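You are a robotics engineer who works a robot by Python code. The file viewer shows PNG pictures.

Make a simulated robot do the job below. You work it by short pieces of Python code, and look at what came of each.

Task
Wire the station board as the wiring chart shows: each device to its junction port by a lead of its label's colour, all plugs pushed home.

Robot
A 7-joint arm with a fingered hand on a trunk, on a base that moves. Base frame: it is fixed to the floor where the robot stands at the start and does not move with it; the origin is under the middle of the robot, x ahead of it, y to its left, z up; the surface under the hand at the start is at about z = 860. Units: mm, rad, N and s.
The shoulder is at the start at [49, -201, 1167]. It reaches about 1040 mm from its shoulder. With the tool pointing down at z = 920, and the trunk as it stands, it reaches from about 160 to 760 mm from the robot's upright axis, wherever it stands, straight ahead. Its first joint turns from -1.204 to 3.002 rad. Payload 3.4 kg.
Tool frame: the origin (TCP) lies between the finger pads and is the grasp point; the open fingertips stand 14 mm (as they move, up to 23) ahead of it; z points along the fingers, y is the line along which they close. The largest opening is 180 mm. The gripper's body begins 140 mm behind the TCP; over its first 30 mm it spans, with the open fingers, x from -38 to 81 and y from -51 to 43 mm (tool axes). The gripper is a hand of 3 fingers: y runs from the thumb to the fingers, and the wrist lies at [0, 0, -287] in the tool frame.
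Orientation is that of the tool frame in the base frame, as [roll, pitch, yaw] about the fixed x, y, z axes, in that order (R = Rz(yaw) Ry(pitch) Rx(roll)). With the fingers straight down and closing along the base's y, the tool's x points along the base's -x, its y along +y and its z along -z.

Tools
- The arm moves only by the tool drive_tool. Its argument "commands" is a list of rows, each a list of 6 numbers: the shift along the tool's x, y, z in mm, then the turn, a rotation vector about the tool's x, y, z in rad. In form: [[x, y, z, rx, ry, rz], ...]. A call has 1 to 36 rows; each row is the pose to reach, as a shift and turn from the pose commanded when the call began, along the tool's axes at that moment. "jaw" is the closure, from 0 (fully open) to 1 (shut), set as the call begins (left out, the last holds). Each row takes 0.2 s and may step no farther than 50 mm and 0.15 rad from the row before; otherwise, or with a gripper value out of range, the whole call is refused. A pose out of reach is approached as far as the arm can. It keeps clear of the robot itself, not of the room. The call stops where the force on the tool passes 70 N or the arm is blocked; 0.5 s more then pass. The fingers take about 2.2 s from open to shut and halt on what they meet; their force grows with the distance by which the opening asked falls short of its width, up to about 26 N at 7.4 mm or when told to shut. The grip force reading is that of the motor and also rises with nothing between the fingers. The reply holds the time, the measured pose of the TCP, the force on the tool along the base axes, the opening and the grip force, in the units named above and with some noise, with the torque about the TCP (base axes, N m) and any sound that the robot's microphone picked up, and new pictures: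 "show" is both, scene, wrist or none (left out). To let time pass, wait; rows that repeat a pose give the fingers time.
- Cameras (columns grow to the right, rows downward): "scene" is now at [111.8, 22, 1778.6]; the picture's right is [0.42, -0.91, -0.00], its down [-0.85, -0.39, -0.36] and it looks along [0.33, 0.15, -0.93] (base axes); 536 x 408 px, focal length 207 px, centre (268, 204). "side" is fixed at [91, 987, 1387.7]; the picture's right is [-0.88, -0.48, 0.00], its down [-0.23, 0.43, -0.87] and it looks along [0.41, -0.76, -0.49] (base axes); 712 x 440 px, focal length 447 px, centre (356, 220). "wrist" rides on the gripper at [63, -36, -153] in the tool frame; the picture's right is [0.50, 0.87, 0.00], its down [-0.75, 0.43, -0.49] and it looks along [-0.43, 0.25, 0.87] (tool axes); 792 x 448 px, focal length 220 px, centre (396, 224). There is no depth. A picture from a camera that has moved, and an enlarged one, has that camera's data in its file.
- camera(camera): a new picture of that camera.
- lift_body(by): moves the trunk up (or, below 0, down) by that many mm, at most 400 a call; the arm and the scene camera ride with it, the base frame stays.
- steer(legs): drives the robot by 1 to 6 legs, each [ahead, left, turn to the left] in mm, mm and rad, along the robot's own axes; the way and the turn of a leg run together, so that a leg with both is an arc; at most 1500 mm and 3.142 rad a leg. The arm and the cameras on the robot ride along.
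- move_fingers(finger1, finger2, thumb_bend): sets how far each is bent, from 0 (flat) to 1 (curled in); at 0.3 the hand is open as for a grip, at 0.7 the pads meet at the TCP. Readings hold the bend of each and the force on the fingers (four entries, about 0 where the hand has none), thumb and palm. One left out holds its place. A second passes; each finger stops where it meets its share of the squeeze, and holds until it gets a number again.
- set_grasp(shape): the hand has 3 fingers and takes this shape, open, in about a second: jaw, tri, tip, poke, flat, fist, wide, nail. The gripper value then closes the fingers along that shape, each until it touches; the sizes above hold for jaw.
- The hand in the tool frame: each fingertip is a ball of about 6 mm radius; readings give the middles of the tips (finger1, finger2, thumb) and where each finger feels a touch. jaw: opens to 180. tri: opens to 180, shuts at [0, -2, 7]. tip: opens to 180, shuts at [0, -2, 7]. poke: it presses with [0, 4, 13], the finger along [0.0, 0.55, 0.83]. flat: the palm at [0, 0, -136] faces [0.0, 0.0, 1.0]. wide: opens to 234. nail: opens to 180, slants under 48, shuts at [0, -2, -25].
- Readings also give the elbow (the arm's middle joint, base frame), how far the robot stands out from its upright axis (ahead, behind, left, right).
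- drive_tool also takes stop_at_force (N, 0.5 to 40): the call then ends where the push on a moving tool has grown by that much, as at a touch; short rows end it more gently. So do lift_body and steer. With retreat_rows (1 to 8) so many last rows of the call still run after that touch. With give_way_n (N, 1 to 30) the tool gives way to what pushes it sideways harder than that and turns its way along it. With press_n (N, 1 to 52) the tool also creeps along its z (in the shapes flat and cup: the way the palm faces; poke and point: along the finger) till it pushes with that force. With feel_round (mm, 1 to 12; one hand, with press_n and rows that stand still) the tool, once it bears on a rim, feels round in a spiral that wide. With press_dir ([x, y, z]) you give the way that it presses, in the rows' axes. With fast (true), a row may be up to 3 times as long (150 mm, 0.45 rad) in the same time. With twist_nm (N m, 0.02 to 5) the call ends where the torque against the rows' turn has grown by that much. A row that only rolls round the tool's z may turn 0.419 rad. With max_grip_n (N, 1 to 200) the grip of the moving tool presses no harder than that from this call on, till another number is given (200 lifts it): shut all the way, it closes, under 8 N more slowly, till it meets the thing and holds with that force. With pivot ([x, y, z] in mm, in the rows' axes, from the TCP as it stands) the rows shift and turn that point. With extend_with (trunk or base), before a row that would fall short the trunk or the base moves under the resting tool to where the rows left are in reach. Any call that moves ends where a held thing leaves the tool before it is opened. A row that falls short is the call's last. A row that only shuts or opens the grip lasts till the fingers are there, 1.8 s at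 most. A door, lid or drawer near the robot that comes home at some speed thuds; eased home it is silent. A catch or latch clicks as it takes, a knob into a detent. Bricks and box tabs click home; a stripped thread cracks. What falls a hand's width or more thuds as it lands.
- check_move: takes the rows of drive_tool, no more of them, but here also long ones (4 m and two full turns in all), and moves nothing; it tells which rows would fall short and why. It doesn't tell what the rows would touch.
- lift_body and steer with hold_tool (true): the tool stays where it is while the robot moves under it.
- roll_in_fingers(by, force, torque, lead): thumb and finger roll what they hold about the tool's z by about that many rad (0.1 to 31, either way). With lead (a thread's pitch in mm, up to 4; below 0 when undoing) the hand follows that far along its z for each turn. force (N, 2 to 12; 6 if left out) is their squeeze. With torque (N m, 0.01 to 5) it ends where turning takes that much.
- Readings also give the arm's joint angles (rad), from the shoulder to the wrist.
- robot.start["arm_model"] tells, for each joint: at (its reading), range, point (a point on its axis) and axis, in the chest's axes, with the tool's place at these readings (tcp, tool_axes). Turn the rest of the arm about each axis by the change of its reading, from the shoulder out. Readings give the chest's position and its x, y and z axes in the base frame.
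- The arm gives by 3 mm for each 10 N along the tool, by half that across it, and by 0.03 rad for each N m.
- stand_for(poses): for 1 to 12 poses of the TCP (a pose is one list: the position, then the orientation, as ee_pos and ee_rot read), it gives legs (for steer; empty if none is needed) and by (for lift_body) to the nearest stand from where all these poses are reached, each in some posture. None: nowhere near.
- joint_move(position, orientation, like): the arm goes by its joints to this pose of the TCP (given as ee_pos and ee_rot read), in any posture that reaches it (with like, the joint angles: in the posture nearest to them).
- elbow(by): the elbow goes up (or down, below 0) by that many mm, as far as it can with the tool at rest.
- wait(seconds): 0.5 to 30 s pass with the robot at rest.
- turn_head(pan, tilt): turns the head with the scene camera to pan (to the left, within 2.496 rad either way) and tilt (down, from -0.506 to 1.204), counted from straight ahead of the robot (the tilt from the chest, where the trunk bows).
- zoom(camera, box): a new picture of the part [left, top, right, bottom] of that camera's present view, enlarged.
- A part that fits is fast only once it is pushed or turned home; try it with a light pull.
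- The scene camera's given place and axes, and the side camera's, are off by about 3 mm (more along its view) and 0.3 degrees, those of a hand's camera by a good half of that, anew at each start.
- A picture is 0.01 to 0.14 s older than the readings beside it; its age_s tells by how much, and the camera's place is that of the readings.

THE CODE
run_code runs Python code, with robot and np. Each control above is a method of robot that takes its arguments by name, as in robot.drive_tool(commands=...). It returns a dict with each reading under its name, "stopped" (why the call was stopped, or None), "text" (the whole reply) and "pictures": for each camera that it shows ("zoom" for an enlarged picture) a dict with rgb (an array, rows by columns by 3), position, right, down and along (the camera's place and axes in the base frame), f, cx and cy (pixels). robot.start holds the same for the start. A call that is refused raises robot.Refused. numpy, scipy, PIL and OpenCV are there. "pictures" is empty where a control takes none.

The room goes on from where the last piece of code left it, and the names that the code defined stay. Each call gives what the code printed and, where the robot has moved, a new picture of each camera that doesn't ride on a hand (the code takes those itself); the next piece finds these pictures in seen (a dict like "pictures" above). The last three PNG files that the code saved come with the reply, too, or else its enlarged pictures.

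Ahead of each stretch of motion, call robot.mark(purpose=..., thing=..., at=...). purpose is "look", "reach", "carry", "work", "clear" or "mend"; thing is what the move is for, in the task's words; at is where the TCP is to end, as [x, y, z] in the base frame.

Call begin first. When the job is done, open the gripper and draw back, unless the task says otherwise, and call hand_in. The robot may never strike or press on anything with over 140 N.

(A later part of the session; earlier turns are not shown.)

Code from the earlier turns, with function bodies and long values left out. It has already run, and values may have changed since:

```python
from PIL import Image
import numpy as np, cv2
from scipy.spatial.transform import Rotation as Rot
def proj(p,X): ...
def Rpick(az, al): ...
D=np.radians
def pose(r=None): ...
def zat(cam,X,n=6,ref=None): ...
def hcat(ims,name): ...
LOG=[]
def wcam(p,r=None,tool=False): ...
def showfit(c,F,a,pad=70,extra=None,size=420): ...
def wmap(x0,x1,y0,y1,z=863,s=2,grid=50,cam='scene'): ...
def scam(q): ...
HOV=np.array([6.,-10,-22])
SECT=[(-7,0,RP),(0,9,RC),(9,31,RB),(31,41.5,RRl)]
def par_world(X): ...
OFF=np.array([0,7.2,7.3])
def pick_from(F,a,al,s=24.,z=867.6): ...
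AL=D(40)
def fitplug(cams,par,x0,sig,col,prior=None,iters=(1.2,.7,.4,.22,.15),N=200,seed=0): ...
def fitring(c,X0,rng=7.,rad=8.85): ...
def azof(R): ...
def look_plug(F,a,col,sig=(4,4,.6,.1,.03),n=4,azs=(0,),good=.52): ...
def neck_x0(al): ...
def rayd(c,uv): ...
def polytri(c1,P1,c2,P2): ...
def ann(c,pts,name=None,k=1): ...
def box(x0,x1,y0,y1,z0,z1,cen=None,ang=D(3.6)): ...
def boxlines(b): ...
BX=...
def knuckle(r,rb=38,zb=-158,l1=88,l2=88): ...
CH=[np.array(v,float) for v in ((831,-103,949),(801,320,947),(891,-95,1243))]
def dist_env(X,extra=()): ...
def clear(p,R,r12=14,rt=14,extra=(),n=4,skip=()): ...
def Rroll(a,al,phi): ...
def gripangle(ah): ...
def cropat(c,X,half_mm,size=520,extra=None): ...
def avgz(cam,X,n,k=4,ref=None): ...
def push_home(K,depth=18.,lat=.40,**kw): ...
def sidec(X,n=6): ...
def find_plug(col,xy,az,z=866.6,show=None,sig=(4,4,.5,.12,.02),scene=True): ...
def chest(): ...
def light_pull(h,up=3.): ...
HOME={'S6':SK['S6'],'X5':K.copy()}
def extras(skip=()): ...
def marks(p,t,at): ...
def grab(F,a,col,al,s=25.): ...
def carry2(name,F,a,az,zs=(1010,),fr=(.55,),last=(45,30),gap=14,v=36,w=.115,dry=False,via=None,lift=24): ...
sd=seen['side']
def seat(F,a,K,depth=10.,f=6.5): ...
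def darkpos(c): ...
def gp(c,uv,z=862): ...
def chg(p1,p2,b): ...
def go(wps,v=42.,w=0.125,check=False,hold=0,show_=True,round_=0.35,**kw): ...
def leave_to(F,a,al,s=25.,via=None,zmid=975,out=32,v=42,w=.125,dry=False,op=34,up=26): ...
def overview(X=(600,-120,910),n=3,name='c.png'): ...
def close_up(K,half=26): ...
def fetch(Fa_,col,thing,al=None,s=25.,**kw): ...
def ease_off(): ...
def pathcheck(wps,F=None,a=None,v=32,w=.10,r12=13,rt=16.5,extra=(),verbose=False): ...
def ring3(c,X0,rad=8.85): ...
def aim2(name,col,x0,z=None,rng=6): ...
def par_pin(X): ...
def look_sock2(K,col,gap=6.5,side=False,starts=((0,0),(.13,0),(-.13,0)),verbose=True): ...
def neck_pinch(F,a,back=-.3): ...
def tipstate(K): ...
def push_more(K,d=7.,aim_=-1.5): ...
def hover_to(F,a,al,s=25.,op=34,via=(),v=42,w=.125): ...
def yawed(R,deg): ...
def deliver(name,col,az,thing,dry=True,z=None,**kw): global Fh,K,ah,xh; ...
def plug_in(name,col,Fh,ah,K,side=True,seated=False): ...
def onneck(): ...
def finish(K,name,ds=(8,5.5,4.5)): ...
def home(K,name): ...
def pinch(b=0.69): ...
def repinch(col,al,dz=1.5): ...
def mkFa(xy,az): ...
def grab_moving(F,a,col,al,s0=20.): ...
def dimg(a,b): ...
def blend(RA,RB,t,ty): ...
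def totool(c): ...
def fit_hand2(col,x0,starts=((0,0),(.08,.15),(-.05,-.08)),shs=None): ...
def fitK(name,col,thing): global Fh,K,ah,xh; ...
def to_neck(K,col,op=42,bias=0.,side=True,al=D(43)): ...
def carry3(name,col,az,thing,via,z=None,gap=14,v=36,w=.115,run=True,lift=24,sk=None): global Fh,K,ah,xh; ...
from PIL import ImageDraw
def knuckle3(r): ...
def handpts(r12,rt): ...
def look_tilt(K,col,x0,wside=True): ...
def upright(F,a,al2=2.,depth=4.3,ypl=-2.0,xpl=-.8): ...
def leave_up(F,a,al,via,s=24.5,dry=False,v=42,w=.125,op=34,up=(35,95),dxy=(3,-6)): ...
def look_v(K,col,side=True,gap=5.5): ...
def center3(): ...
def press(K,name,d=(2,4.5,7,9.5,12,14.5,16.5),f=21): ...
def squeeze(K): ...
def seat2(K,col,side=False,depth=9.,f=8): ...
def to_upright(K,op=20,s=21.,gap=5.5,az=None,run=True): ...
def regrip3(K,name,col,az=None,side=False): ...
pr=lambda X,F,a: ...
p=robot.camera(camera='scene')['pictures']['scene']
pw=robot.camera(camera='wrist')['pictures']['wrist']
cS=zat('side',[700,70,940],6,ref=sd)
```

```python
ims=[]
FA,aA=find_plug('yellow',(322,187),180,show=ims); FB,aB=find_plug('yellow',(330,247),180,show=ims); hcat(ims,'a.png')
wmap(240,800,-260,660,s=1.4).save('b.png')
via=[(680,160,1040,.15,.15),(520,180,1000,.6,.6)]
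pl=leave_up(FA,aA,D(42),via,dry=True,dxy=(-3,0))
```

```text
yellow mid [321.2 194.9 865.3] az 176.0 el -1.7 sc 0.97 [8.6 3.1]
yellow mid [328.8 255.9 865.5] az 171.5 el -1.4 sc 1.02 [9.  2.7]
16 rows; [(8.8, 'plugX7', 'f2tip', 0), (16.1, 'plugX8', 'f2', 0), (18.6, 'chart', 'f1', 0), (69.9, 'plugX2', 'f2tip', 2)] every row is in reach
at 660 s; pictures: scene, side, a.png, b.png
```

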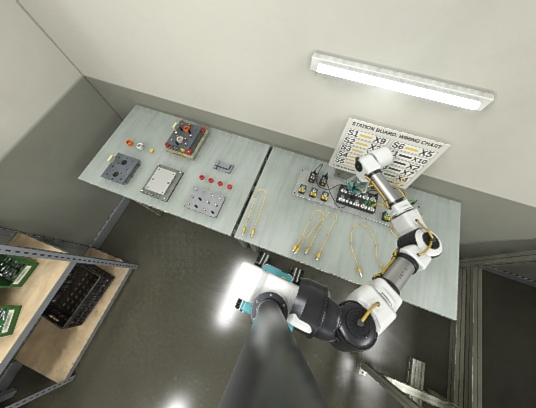

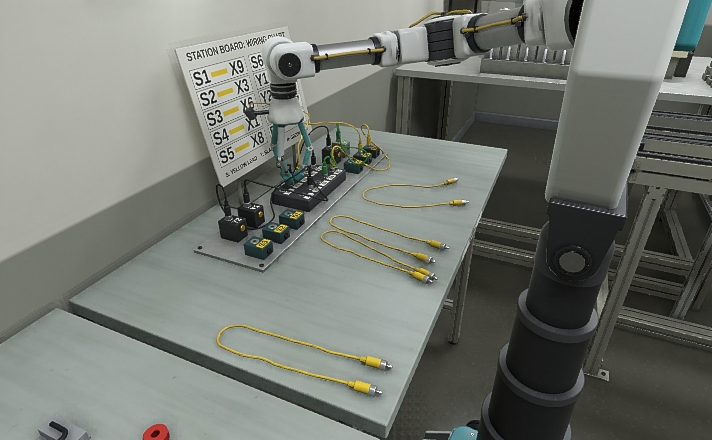

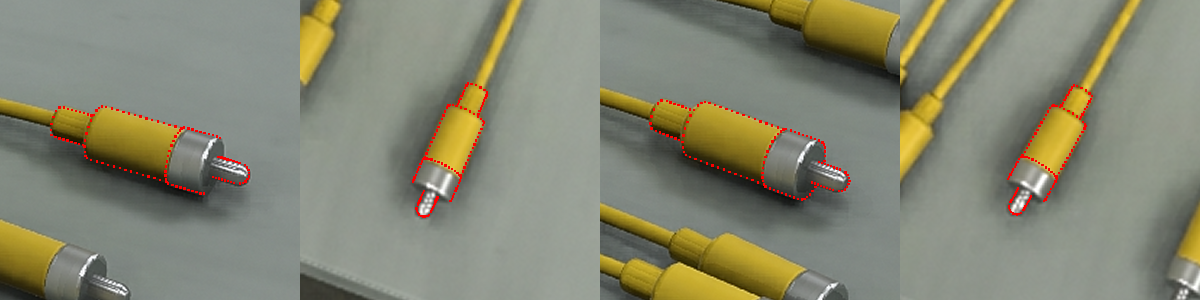

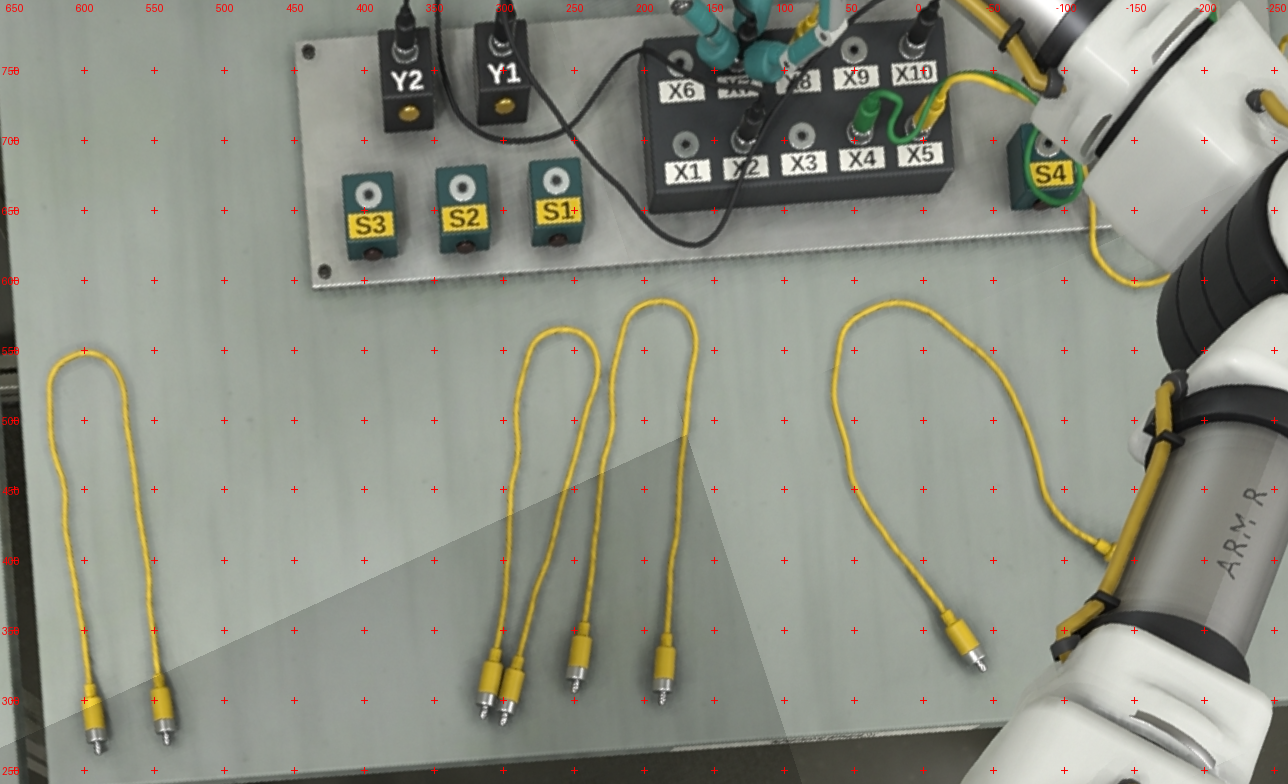

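```python
FA=FA+[0,-2,0]
marks('clear','plug in X7',pose()[0]+[-4,0,95]); marks('reach','yellow lead for S1-X9, first plug',pick_from(FA,aA,D(42))[0])
r=leave_up(FA,aA,D(42),via,dxy=(-3,0))
F,a,sc,c=look_plug(FA,aA,'yellow'); showfit(c,F,a,size=400,pad=300).save('a.png')
cS=zat('side',[715,110,940],6,ref=sd); Image.fromarray(cS['rgb']).resize((1424,880),Image.LANCZOS).save('b.png')
cC=scam(zat('scene',[715,110,940],6)); Image.fromarray(cC['rgb']).resize((1072,816),Image.LANCZOS).save('c.png')
```

```text
t 664.0 stop: None | p [338.9, 196.8, 902.7] F [0.6, 0.1, 0.7] M [0.01, -0.01, -0.03] open 34.6 grip 0.2 
   ff [0.0, 0.0, 0.0, 0.0, 0.0, 0.0] tips [[20.3, 12.1, 7.2], [-19.7, 12.1, 6.6], [-0.2, -23.0, 6.9]] q [1.002, 0.778, -1.405, 1.96, 1.902, -1.773, 1.29]
   >> ["joints allow a turn about the tool's z of: [1.745, -4.363]", 'heard: pop', 'stops so far: 1']
plug mid [328.32 194.15 868.44] az/el [180.17   8.31] sc 0.40 1
at 664 s; pictures: scene, side, a.png, b.png, c.png
```

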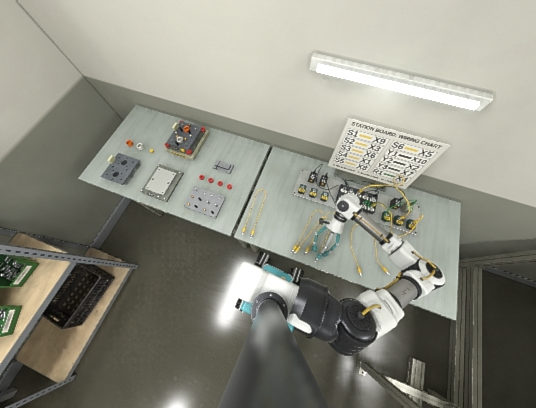

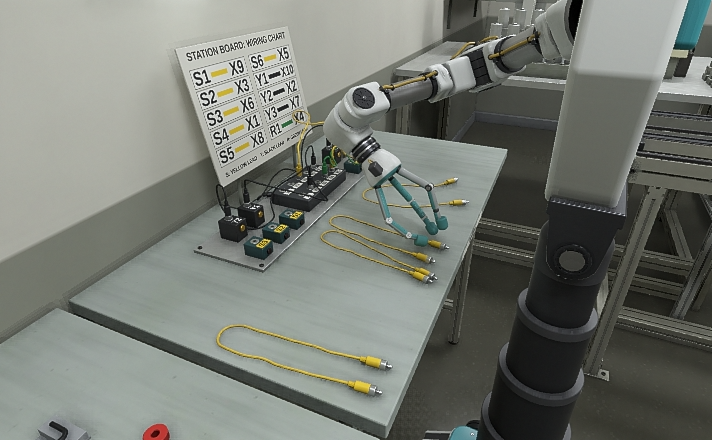

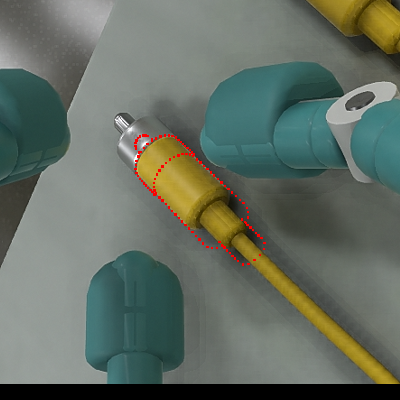

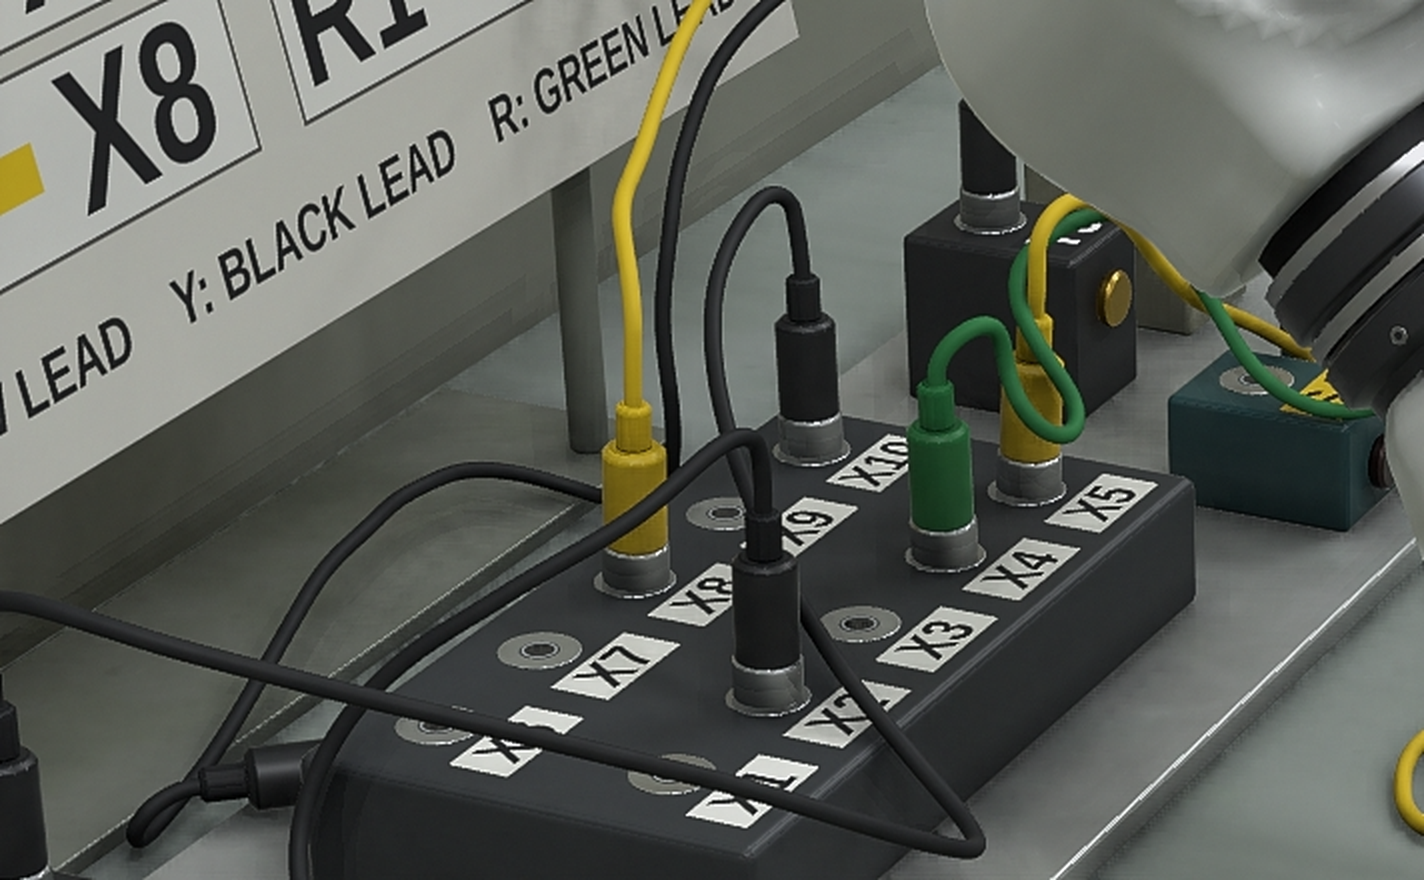

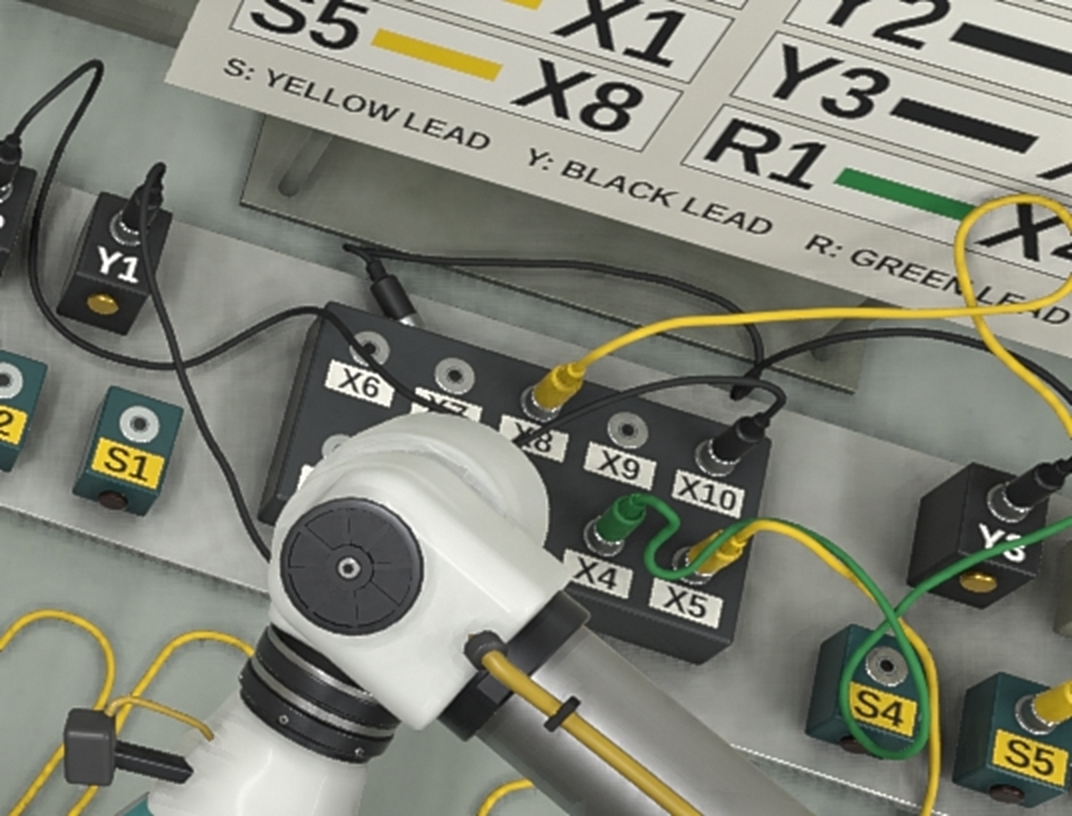

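```python
HOME.pop('X7',None); print(CH)
cS=zat('side',[770,190,880],6,ref=sd); cC=scam(zat('scene',[770,190,880],6))
X=gp(scam(zat('scene',[715,110,940],6)),(392/2,295/2),873); print(X)
hcat([cropat(cS,X,70,700),cropat(cC,X,70,700)],'a.png')
wmap(640,900,-120,460,z=868,s=2.4).save('b.png')
```

```text
[array([ 831., -103.,  949.]), array([801., 320., 947.]), array([ 891.,  -95., 1243.])]
[781.12 175.16 873.  ]
at 664 s; pictures: a.png, b.png
```

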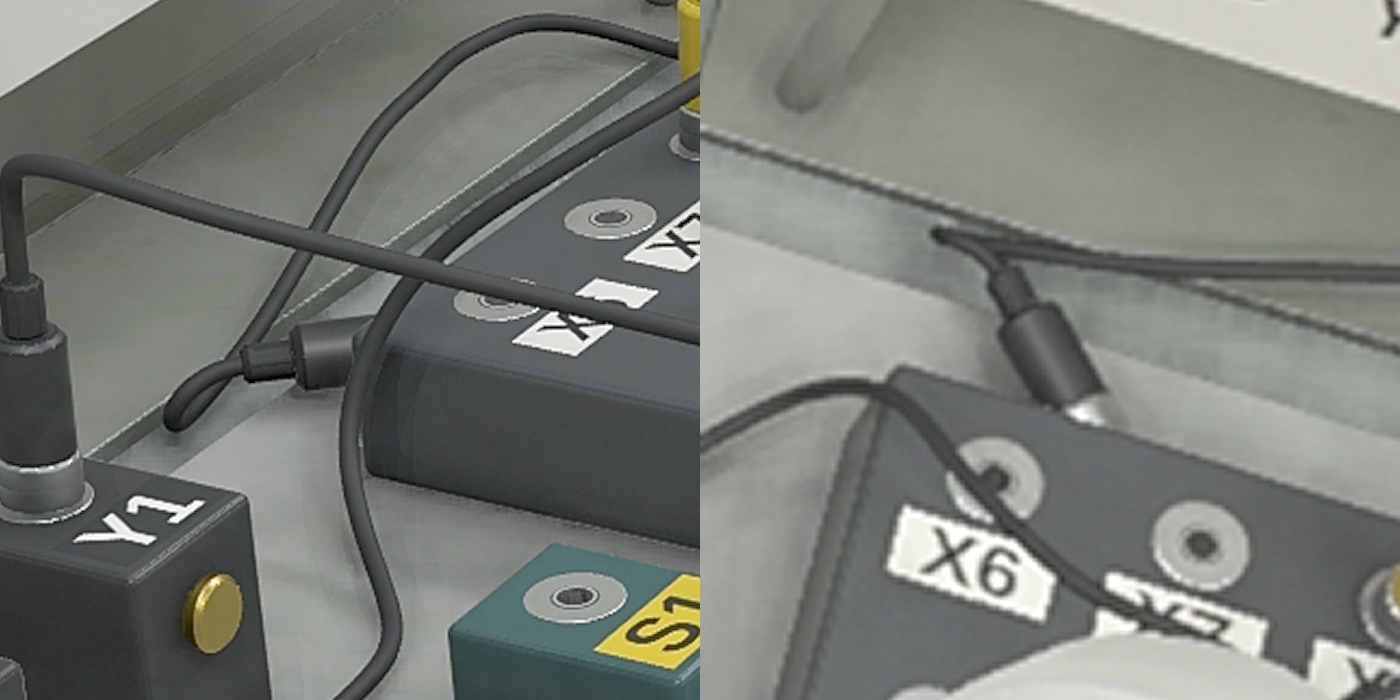

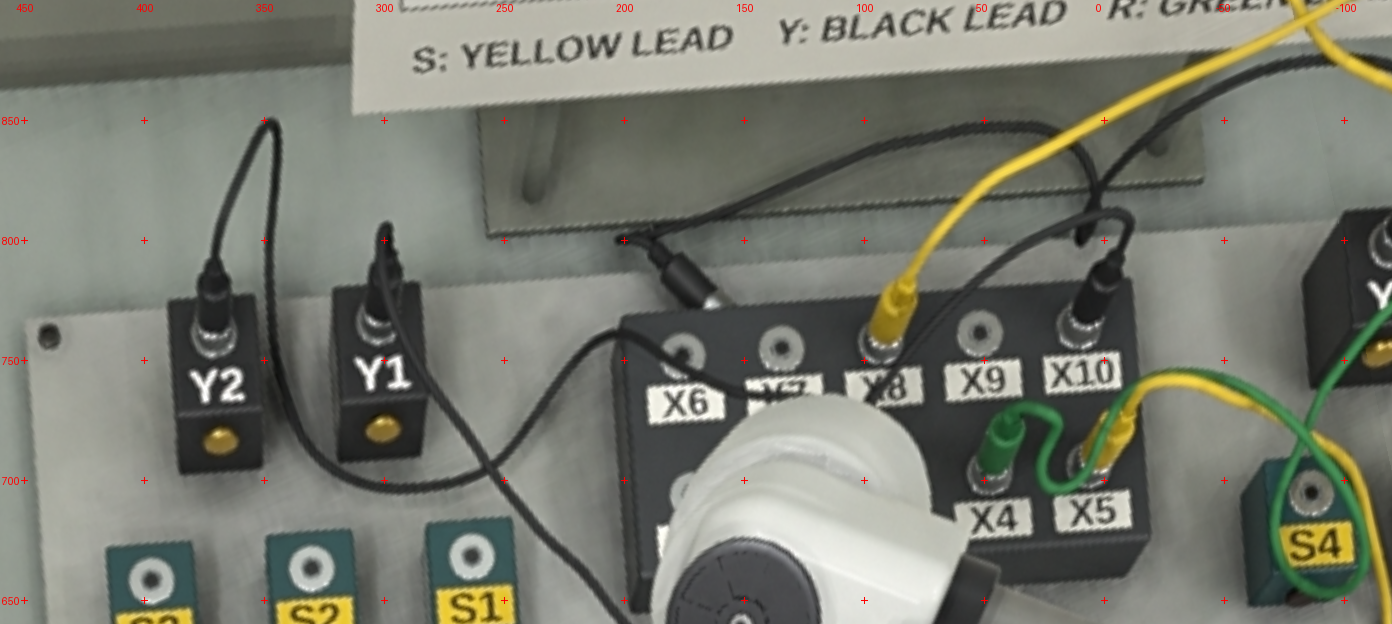

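```python
print(SECT)
X=np.array([781,184,877.])
cs=sidec(X); cs['rgb']=np.mean([sidec(X)['rgb'] for i in range(3)],0).astype(np.uint8)
cc=scam(avgz('scene',X,6,k=3))
# scene offset from known rings
for nm,K_ in (('X7',[732.9,147.1,898.7]),('X6',[730.3,186.8,898.7])):
    print(nm,'side',fitring(cs,np.array(K_),6),'scene',fitring(cc,np.array(K_)+[0,-8,0],8))
Image.fromarray((255*(cs['rgb']/255.)**.6).astype(np.uint8)).resize((1424,880),Image.LANCZOS).save('a.png')
Image.fromarray((255*(cc['rgb']/255.)**.6).astype(np.uint8)).resize((1072,816),Image.LANCZOS).save('b.png')
```

```text
[(-7, 0, 2.55), (0, 9, 7.25), (9, 31, 6.85), (31, 41.5, 3.85)]
X7 side (array([734.4, 149.5, 898.7]), 1.117478847503662) scene (array([736.1, 140.9, 898.7]), 1.1722638607025146)
X6 side (array([731.5, 190.1, 898.7]), 0.7820584177970886) scene (array([734.5, 180.3, 898.7]), 0.9822945594787598)
at 664 s; pictures: a.png, b.png
```

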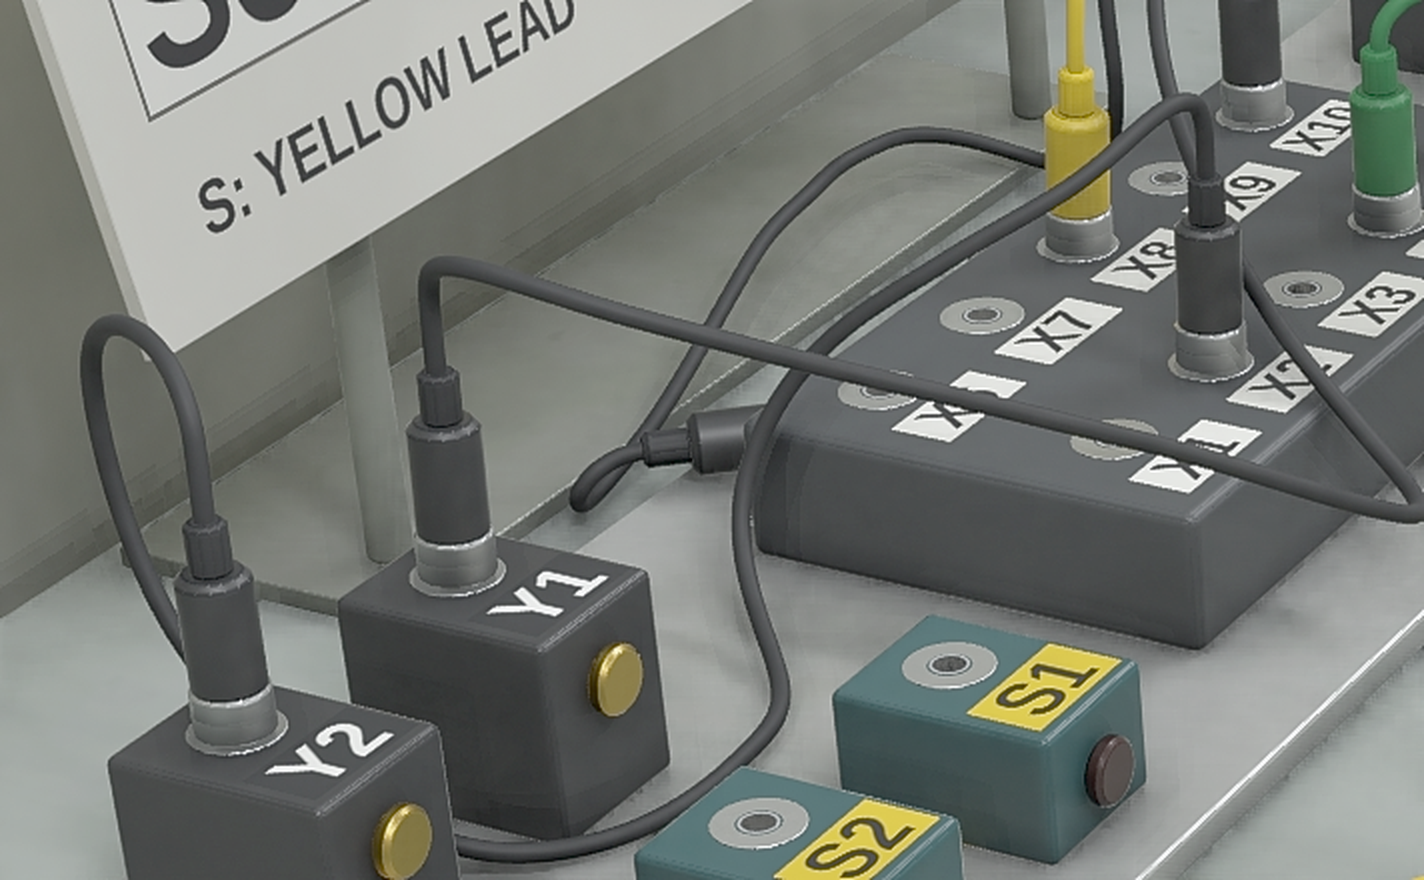

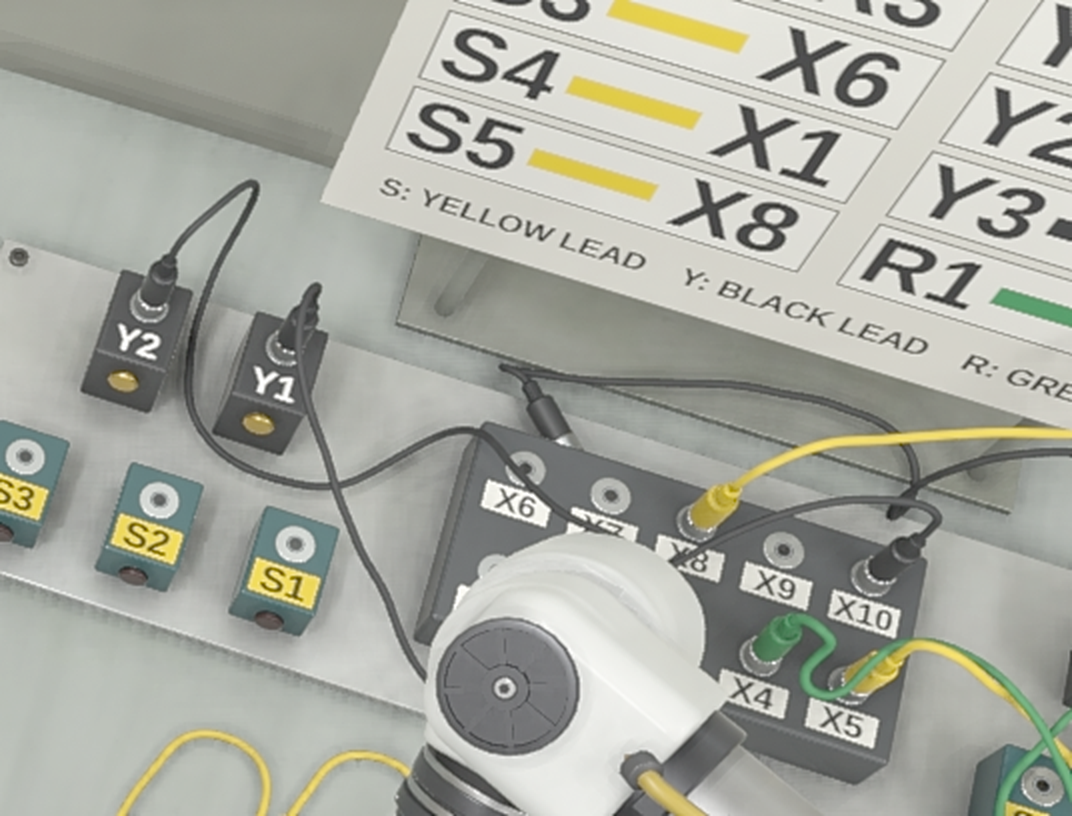

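```python
cs['position']=cs['position']+[-1.4,-2.8,0]; cc['position']=np.array(cc['position'])+[-3.6,6.3,0]
h=lambda P:[(x/2,y/2) for x,y in P]
def T2(a_,b_):
    o1,o2=cs['position'],cc['position']; d1,d2=rayd(cs,np.array(a_)/2),rayd(cc,np.array(b_)/2); s=np.linalg.lstsq(np.c_[d1,-d2],o2-o1,rcond=None)[0]; P1,P2=o1+s[0]*d1,o2+s[1]*d2; return ((P1+P2)/2).round(1),round(float(np.linalg.norm(P1-P2)),1)
for nm,a_,b_ in (('boot end',(645,450),(529,381)),('body end',(697,444),(537,397)),('kink',(577,501),(502,368)),('chart corner',(147,360),(322,203)),('box front-left top',(1193,519),(426,612)),('Y1 boot',(438,372),(307,308)),('post foot',(388,555),(446,310)),('base corner',(120,548),(420,235))): print(nm,T2(a_,b_))
print('box back-left top',gp(cc,(485/2,424/2),898.5),'plate edge',gp(cc,(400/2,360/2),868),'chart base edge',gp(cc,(398/2,324/2),864),gp(cc,(1008/2,510/2),864))
print('X7 cord'); o=polytri(cs,h([(620,470),(660,420),(700,352),(740,272),(790,205),(850,158),(920,134),(1000,146)]),cc,h([(502,368),(560,378),(650,386),(750,390),(830,402),(885,425),(912,460),(912,490),(893,516)]))
print('X2 cord'); o=polytri(cs,h([(1100,165),(1000,225),(900,285),(820,350),(765,430),(742,520),(765,630),(782,700),(740,770),(660,830)]),cc,h([(600,528),(560,505),(525,467),(500,440),(470,429),(430,441),(380,470),(330,486),(270,478),(215,440),(190,380)]))
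print('Y1 cord'); o=polytri(cs,h([(432,300),(460,268),(550,292),(700,338),(900,392),(1100,435),(1250,478)]),cc,h([(316,286),(304,320),(303,370),(320,440),(345,510),(385,585),(405,640),(425,675)]))
out=sorted([fitplug([cs,cc],par_world,[777,183,876,D(az_),.05],(3,3,2,.15,.1),'black',N=300,seed=i,iters=(1.6,1.,.6,.4,.3)) for i,az_ in enumerate((220,230,238))],key=lambda o:-o[3])
for o in out: print(o[0][:3].round(1),np.degrees(o[0][3:]).round(1),round(o[3],3))
x,F7,a7,sc=out[0]; hcat([showfit(cs,F7,a7,size=450),showfit(cc,F7,a7,size=450)],'a.png')
```

```text
boot end (array([789.6, 195.2, 874.7]), 1.5)
body end (array([781.3, 189.1, 875.7]), 3.1)
kink (array([797.6, 208.3, 865.9]), 0.2)
chart corner (array([795. , 322.4, 947. ]), 2.6)
box front-left top (array([639.6, 207.2, 900.1]), 1.6)
Y1 boot (array([733.9, 310.8, 954. ]), 0.9)
post foot (array([819.6, 242.9, 863.1]), 1.1)
base corner (array([860.8, 270.5, 864.5]), 13.1)
box back-left top [744.55 211.38 898.5 ] plate edge [779.79 255.24 868.  ] chart base edge [801.09 261.97 864.  ] [825.19 -35.18 864.  ]
X7 cord
(310.0, 235.0) [[806.7, 183.7, 860.4, 0.0]]
(330.0, 210.0) [[812.3, 162.5, 862.1, 0.1]]
(350.0, 176.0) [[808.8, 150.9, 874.7, 0.0]]
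(370.0, 136.0) [[797.0, 148.6, 895.8, 0.0]]
(395.0, 102.5) [[817.5, 104.7, 890.4, 0.1]]
(425.0, 79.0) [[834.2, 61.0, 882.0, 0.2]]
(460.0, 67.0) [[835.3, 32.3, 877.2, 0.2]]
(500.0, 73.0) [[825.7, 13.9, 869.1, 0.1]]
X2 cord
(550.0, 82.5) [[685.7, 165.9, 950.7, -0.0]]
(500.0, 112.5) [[698.1, 184.3, 942.0, -0.0]]
(450.0, 142.5) [[714.2, 197.7, 930.5, -0.2], [672.3, 250.6, 961.1, 0.2], [625.2, 310.1, 995.4, -0.1]]
(410.0, 175.0) [[727.8, 208.3, 917.3, -0.0], [705.9, 234.9, 933.4, 0.0], [633.7, 322.9, 986.3, -0.0]]
(382.5, 215.0) [[738.5, 215.1, 899.6, -0.1], [734.6, 219.7, 902.6, 0.0], [644.3, 327.1, 970.2, -0.3]]
(371.0, 260.0) [[757.6, 202.7, 868.7, -0.1], [737.5, 226.3, 884.2, 0.0], [655.7, 322.2, 947.5, -0.1]]
(382.5, 315.0) [[776.0, 177.4, 825.5, -0.1], [719.8, 243.6, 871.4, 0.2], [670.8, 301.3, 911.4, -0.2]]
(391.0, 350.0) [[786.7, 161.5, 797.3, -0.2], [699.9, 264.2, 870.5, 0.1], [698.6, 265.7, 871.6, -0.1]]
(370.0, 385.0) [[802.2, 160.3, 774.2, -0.3], [719.4, 256.2, 845.2, 0.0], [700.0, 278.7, 861.8, -0.0]]
(330.0, 415.0) [[819.0, 170.6, 758.9, -0.2], [764.1, 232.0, 806.0, 0.0], [700.2, 303.5, 861.0, -0.3]]
Y1 cord
(216.0, 150.0) [[733.1, 311.3, 969.2, 0.1]]
(230.0, 134.0) [[724.9, 311.6, 977.6, 0.2]]
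(275.0, 146.0) [[706.4, 308.9, 975.8, 0.2]]
(350.0, 169.0) [[683.5, 295.9, 966.3, 0.0]]
(450.0, 196.0) [[657.9, 271.5, 950.8, 0.2]]
(550.0, 217.5) [[635.4, 240.7, 933.8, 0.0]]
(625.0, 239.0) [[617.6, 217.3, 918.6, 0.1]]
[784.  182.  882.2] [243.7 -16.9] 0.882
[786.6 180.9 877.8] [241.3 -23.3] 0.837
[786.5 181.  877.9] [241.1 -23.4] 0.836
at 664 s; pictures: a.png
```

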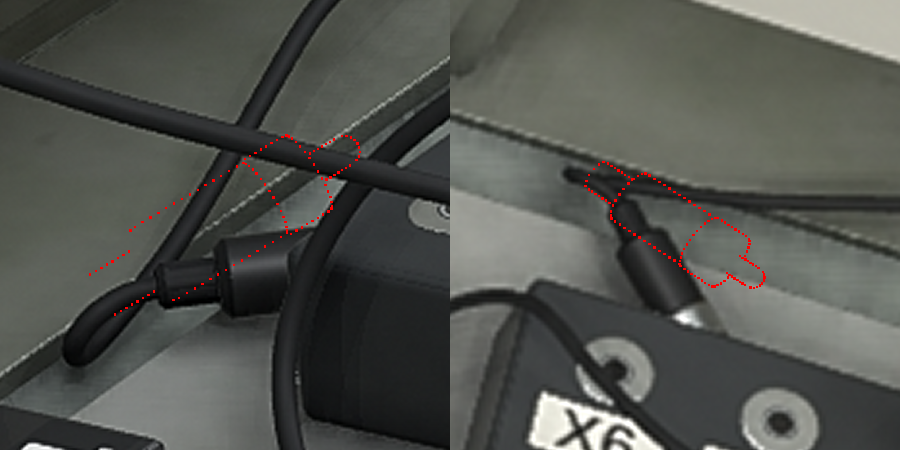

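```python
BX['J']['c']=np.array([698.7,105.,882.25]); CH=[np.array([826.,-103,949]),np.array([796.,322,947]),np.array([886.,-95,1243])]
pr=lambda X_,F,a: .02*((F+41.5*a-[789.6,195.2,874.7])**2).sum(1)+.02*(F[:,2]-875)**2
out=sorted([fitplug([cs,cc],par_world,[770,179,875.3,D(az_),.0],(1.2,1.2,.8,.06,.04),'black',prior=pr,N=300,seed=i,iters=(.8,.6,.4,.3)) for i,az_ in enumerate((215,222,230))],key=lambda o:-o[3])
for o in out: print(o[0][:3].round(1),np.degrees(o[0][3:]).round(1),round(o[3],3))
x,F7,a7,sc=out[0]; hcat([showfit(cs,F7,a7,size=450),showfit(cc,F7,a7,size=450)],'a.png')
print(BX['plate'])
ch=np.array(robot.camera(camera='side')['pictures']['side']['position'])
for nm,uv in (('chart TL',(351/2,97/2)),('chart TR',(575/2,53/2)),('chart BL',(447/2,372/2))): print(nm,uv,proj(sd,CH[1]+CH[2]-CH[0]),proj(sd,CH[2]),proj(sd,CH[1]))
print([ (np.round(l['fingertips'][2],1).tolist(),l['bend']) for l in LOG if abs(l['fingertips'][2][1])>40][:8])
```

```text
[770.9 177.6 874.8] [224.1  -1.3] 0.808
[770.9 177.6 874.8] [224.1  -1.3] 0.808
[770.9 177.5 874.8] [224.2  -1.3] 0.808
{'c': array([703.5, 100. , 864. ]), 'h': array([ 89.5, 340. ,   4. ]), 'R': array([[ 1.  , -0.06,  0.  ],
       [ 0.06,  1.  ,  0.  ],
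       [ 0.  ,  0.  ,  1.  ]])}
chart TL (175.5, 48.5) [175.36  50.81] [288.9   26.79] [222.64 188.81]
chart TR (287.5, 26.5) [175.36  50.81] [288.9   26.79] [222.64 188.81]
chart BL (223.5, 186.0) [175.36  50.81] [288.9   26.79] [222.64 188.81]
[([-0.3, -95.9, 6.7], [0.3, 0.3, 0.3]), ([0.5, -43.8, 7.7], [0.67, 0.67, 0.54]), ([-0.3, -46.1, 6.4], [0.67, 0.67, 0.52]), ([-0.3, -46.1, 6.4], [0.68, 0.7, 0.52]), ([-0.3, -46.1, 6.4], [0.68, 0.7, 0.52]), ([-0.3, -46.1, 6.4], [0.68, 0.67, 0.52]), ([-0.3, -46.1, 6.4], [0.67, 0.67, 0.52])]
at 664 s; pictures: a.png
```

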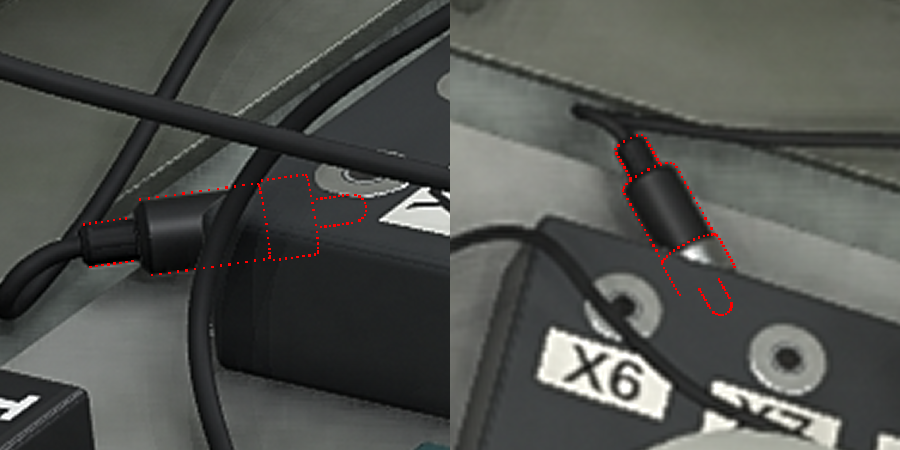

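```python
BX['plate']['c']=np.array([699.5,100,864.]); 
def hp3(r1,r2,rt):
    P=[];nm=[]
    for name,u,r in (('f1',(.866,.5),r1),('f2',(-.866,.5),r2),('th',(0,-1),rt)):
        j,k=knuckle3(r); T=np.array([r,7.]); dd=(T-j)/np.linalg.norm(T-j)
        seq=[(T,6),(T+dd*6.5,2),(T+(j-T)*.3,10.5),(T+(j-T)*.5,10.5),(j,8)]+[(j+(k-j)*t,7.5+2*t) for t in np.linspace(.125,1,8)]+[(k+(np.array([42,-158])-k)*t,11) for t in np.linspace(.1,1,10)]
        for i,(q,rad) in enumerate(seq): P.append([u[0]*q[0],u[1]*q[0],q[1],rad]); nm.append(name+'_%d'%i)
    for q,n in (([63,-36,-155,22],'cam'),([0,0,-185,55],'palm'),([0,0,-240,40],'wrist'),([0,0,-287,55],'wrist')): P.append(q); nm.append(n)
    return np.array(P,float),np.array(nm)
def dens(P,step=4):
    P=np.array(P,float); s=np.r_[0,np.cumsum(np.linalg.norm(np.diff(P,axis=0),axis=1))]; t=np.arange(0,s[-1],step); return np.stack([np.interp(t,s,P[:,k]) for k in range(3)],1),t
CORD={'cX2':[(679,145,941),(680,150,953),(686,166,951),(698,184,942),(714,198,930),(728,208,917),(737,217,901),(737,226,884),(720,244,871)],
      'cY1':[(734,311,954),(733,311,970),(725,311,978),(706,309,976),(683,296,966),(658,271,951),(635,241,934),(618,217,919)]}
def clear3(p,R,rs,n=5,skip=('plate','table'),cords=True):
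    P,nm=hp3(*rs); X=p+P[:,:3]@R.T; res=[]
    de=dist_env(X,extras())
    if cords:
        for k,c in CORD.items():
            Q,t=dens(c); dd=np.linalg.norm(X[:,None]-Q[None],axis=2)-2.2-P[:,3,None]; i,j=np.unravel_index(np.argmin(dd),dd.shape); res.append((round(float(dd[i,j]),1),k+'@%d'%t[j],str(nm[i])))
    for k,d in de.items():
        if k in skip: continue
        d=d-P[:,3]; i=np.argmin(d); res.append((round(float(d[i]),1),k,str(nm[i])))
    return sorted(res)[:n]
Rz=lambda x: Rot.from_euler('z',x).as_matrix()
def revpose(P,az,th,r=11.4):
    # thumb and finger2 pinch at P; finger1 stands on the cord side; the hand leans by th toward az
    R=Rpick(D(az+180),D(90-th))@Rz(D(-120)); mid=np.array([-.433*r,-.25*r,7.3]); return np.array(P)-R@mid,R
p,R=revpose(F7+37*a7,210,30); print('thumb az',np.degrees(azof(R))%360, (R@np.array([0,-1,0])).round(2),(R@np.array([.866,.5,0])).round(2))
for s_,r0,r1 in ((37,11.4,14.5),(27,14.9,17.5)):
  for az_ in (200,208,216,224):
    for th in (22,26,30,34):
        p,R=revpose(F7+s_*a7,az_,th,r0); print(s_,az_,th,clear3(p,R,(r0,r1,r1),4))
```

```text
thumb az 153.69006752597977 [-0.81  0.53 -0.25] [0.75 0.43 0.5 ]
37 200 22 [(-7.7, 'chart', 'f1_13'), (0.3, 'J', 'th_5'), (0.3, 'cX2@112', 'th_7'), (8.7, 'plugX8', 'f2_13')]
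37 200 26 [(-6.4, 'chart', 'f1_10'), (-3.2, 'cX2@112', 'th_7'), (-2.2, 'J', 'th_5'), (3.3, 'plugX8', 'f2_13')]
37 200 30 [(-6.3, 'cX2@112', 'th_7'), (-4.3, 'J', 'th_5'), (-4.2, 'chart', 'f1_8'), (-1.4, 'plugX8', 'f2_13')]
37 200 34 [(-8.9, 'cX2@116', 'th_7'), (-5.9, 'J', 'th_5'), (-4.4, 'plugX8', 'f2_13'), (0.3, 'chart', 'f1_8')]
37 208 22 [(-6.8, 'chart', 'f1_13'), (-4.4, 'cX2@104', 'th_8'), (-2.1, 'J', 'th_5'), (13.0, 'plugX8', 'f2_13')]
37 208 26 [(-8.1, 'cX2@104', 'th_8'), (-6.2, 'chart', 'f1_9'), (-4.6, 'J', 'th_5'), (6.9, 'plugX8', 'f2_13')]
37 208 30 [(-8.5, 'cX2@104', 'th_8'), (-7.0, 'J', 'th_5'), (-3.6, 'chart', 'f1_8'), (1.3, 'plugX8', 'f2_13')]
37 208 34 [(-8.6, 'J', 'th_5'), (-5.2, 'plugX8', 'f2_14'), (-4.8, 'cX2@104', 'th_8'), (0.8, 'chart', 'f1_8')]
37 216 22 [(-7.0, 'chart', 'f1_12'), (-6.3, 'cX2@88', 'th_10'), (-3.4, 'J', 'th_5'), (20.6, 'plugX8', 'f2_13')]
37 216 26 [(-9.4, 'cX2@88', 'th_10'), (-5.6, 'J', 'th_5'), (-5.5, 'chart', 'f1_9'), (15.0, 'plugX8', 'f2_14')]
37 216 30 [(-7.5, 'J', 'th_5'), (-7.4, 'cX2@64', 'th_13'), (-2.6, 'chart', 'f1_8'), (8.6, 'plugX8', 'f2_14')]
37 216 34 [(-9.6, 'J', 'th_5'), (-9.0, 'cX2@56', 'th_14'), (1.5, 'chart', 'f1_8'), (2.6, 'plugX8', 'f2_14')]
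37 224 22 [(-6.5, 'chart', 'f1_11'), (-6.0, 'cX2@76', 'th_11'), (-3.7, 'J', 'th_5'), (29.8, 'plugX8', 'f2_13')]
37 224 26 [(-9.4, 'cX2@68', 'th_12'), (-5.6, 'J', 'th_5'), (-4.3, 'chart', 'f1_8'), (24.1, 'plugX8', 'f2_14')]
37 224 30 [(-8.9, 'cX2@60', 'th_13'), (-7.5, 'J', 'th_5'), (-1.4, 'chart', 'f1_8'), (18.7, 'plugX8', 'f2_14')]
37 224 34 [(-9.6, 'J', 'th_5'), (-7.5, 'cX2@48', 'th_14'), (2.4, 'chart', 'f1_8'), (12.9, 'plugX8', 'f2_15')]
27 200 22 [(-7.1, 'chart', 'f1_12'), (-6.7, 'cX2@108', 'th_7'), (-4.6, 'J', 'th_4'), (-1.5, 'plugX8', 'f2_12')]
27 200 26 [(-9.8, 'cX2@108', 'th_7'), (-6.3, 'plugX8', 'f2_12'), (-6.1, 'J', 'th_4'), (-5.3, 'chart', 'f1_8')]
27 200 30 [(-10.7, 'plugX8', 'f2_13'), (-7.5, 'J', 'th_4'), (-7.0, 'cX2@108', 'th_7'), (-0.8, 'chart', 'f1_8')]
27 200 34 [(-12.5, 'plugX8', 'f2_12'), (-9.2, 'J', 'th_5'), (-3.5, 'cX2@108', 'th_7'), (4.2, 'chart', 'f1_7')]
27 208 22 [(-9.7, 'cX2@96', 'th_8'), (-7.7, 'J', 'th_4'), (-6.8, 'chart', 'f1_11'), (5.4, 'plugX8', 'f2_13')]
27 208 26 [(-9.1, 'J', 'th_4'), (-6.3, 'cX2@96', 'th_8'), (-4.4, 'chart', 'f1_8'), (-0.8, 'plugX8', 'f2_13')]
27 208 30 [(-10.4, 'J', 'th_4'), (-6.6, 'plugX8', 'f2_13'), (-2.6, 'cX2@88', 'th_9'), (0.1, 'chart', 'f1_8')]
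27 208 34 [(-11.6, 'J', 'th_4'), (-11.2, 'plugX8', 'f2_13'), (1.0, 'cX2@56', 'th_14'), (4.9, 'chart', 'f1_7')]
27 216 22 [(-9.9, 'cX2@80', 'th_10'), (-8.8, 'J', 'th_4'), (-6.0, 'chart', 'f1_9'), (14.0, 'plugX8', 'f2_13')]
27 216 26 [(-10.4, 'J', 'th_4'), (-6.1, 'cX2@72', 'th_11'), (-2.9, 'chart', 'f1_8'), (8.7, 'plugX8', 'f2_13')]
27 216 30 [(-12.0, 'J', 'th_4'), (-6.5, 'cX2@56', 'th_13'), (1.4, 'chart', 'f1_8'), (3.8, 'plugX8', 'f2_14')]
27 216 34 [(-13.7, 'J', 'th_4'), (-6.2, 'cX2@48', 'th_14'), (-1.2, 'plugX8', 'f2_14'), (5.8, 'chart', 'f1_7')]
27 224 22 [(-10.4, 'cX2@60', 'th_12'), (-8.8, 'J', 'th_4'), (-4.5, 'chart', 'f1_8'), (23.8, 'plugX8', 'f2_13')]
27 224 26 [(-11.0, 'cX2@52', 'th_13'), (-10.4, 'J', 'th_4'), (-1.0, 'chart', 'f1_8'), (19.1, 'plugX8', 'f2_14')]
27 224 30 [(-12.0, 'J', 'th_4'), (-10.7, 'cX2@44', 'th_14'), (3.0, 'chart', 'f1_8'), (14.3, 'plugX8', 'f2_14')]
27 224 34 [(-13.7, 'J', 'th_4'), (-10.4, 'cX2@32', 'th_15'), (7.1, 'chart', 'f1_7'), (10.4, 'plugX8', 'f2_14')]
at 664 s; pictures: none, as the robot has not moved
```

```python
rX7=[l for l in LOG if abs(l['ee_pos'][0]-733.9)<.6 and abs(l['ee_pos'][2]-924.1)<.6][-1]
cw7=wcam(pw,rX7); print(rX7['ee_pos'],rX7['force'])
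print('X6 ring',fitring(cw7,np.array([730.3,186.8,898.7]),4))
print('box corner',gp(cw7,(720/2,248/2),898.5),'edge',gp(cw7,(760/2,289/2),898.5),gp(cw7,(800/2,330/2),898.5),gp(cw7,(960/2,500/2),898.5),'left edge',gp(cw7,(660/2,318/2),898.5),gp(cw7,(600/2,392/2),898.5))
# chart bottom edge as the meet of two planes
def plane(c,u1,u2): n=np.cross(rayd(c,np.array(u1)/2),rayd(c,np.array(u2)/2)); n/=np.linalg.norm(n); return n,n@np.array(c['position'])
pls=[plane(cw7,(728,8),(1335,728)),plane(cs,(150,361),(640,92)),plane(cc,(322,203),(1072,420))]
for y_ in (100,200,320):
    A=np.array([n[[0,2]] for n,d in pls]); b=np.array([d-n[1]*y_ for n,d in pls]); print(y_,np.linalg.lstsq(A,b,rcond=None)[0].round(1),[np.linalg.solve(A[list(i)],b[list(i)]).round(1).tolist() for i in ((0,1),(0,2),(1,2))])
def drawhand(c,rs,r=None,name='a.png',k=2,box=None):
    pp,RR=pose(r); P,nm=hp3(*rs); X=pp+P[:,:3]@RR.T; im=Image.fromarray(c['rgb']); im=im.resize((im.size[0]*k,im.size[1]*k),Image.LANCZOS); d=ImageDraw.Draw(im)
    for x,q in zip(X,P[:,3]):
        z=(x-c['position'])@c['along']
        if z>25 and q<20: u=proj(c,x)*k; rr=c['f']*q/z*k; d.ellipse([u[0]-rr,u[1]-rr,u[0]+rr,u[1]+rr],outline='red')
    if box: im=im.crop(box)
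    im.save(name)
pp,RR=pose(); c=sidec(pp-RR[:,2]*60,5); drawhand(c,(23,23,23))
im=Image.fromarray(pw['rgb']).resize((1584,896),Image.LANCZOS); d=ImageDraw.Draw(im); d.line([(728,8),(1335,728)],fill='red'); im.crop((600,0,1400,800)).save('b.png')
```

```text
[733.9, 149.6, 924.1] [0.1, -0.8, 4.0]
X6 ring (array([731.4, 187.5, 898.7]), 1.2152838706970215)
box corner [753.24 210.51 898.5 ] edge [754.09 190.3  898.5 ] [755.03 168.24 898.5 ] [757.86  52.07 898.5 ] left edge [717.09 209.08 898.5 ] [673.4 206.3 898.5]
100 [812.2 942. ] [[810.1, 940.2], [808.0, 956.0], [825.7, 930.4]]
200 [802.1 946.3] [[800.8, 945.2], [799.5, 954.8], [810.4, 939.2]]
320 [790.  951.4] [[789.7, 951.2], [789.4, 953.4], [791.9, 949.8]]
at 664 s; pictures: a.png, b.png
```

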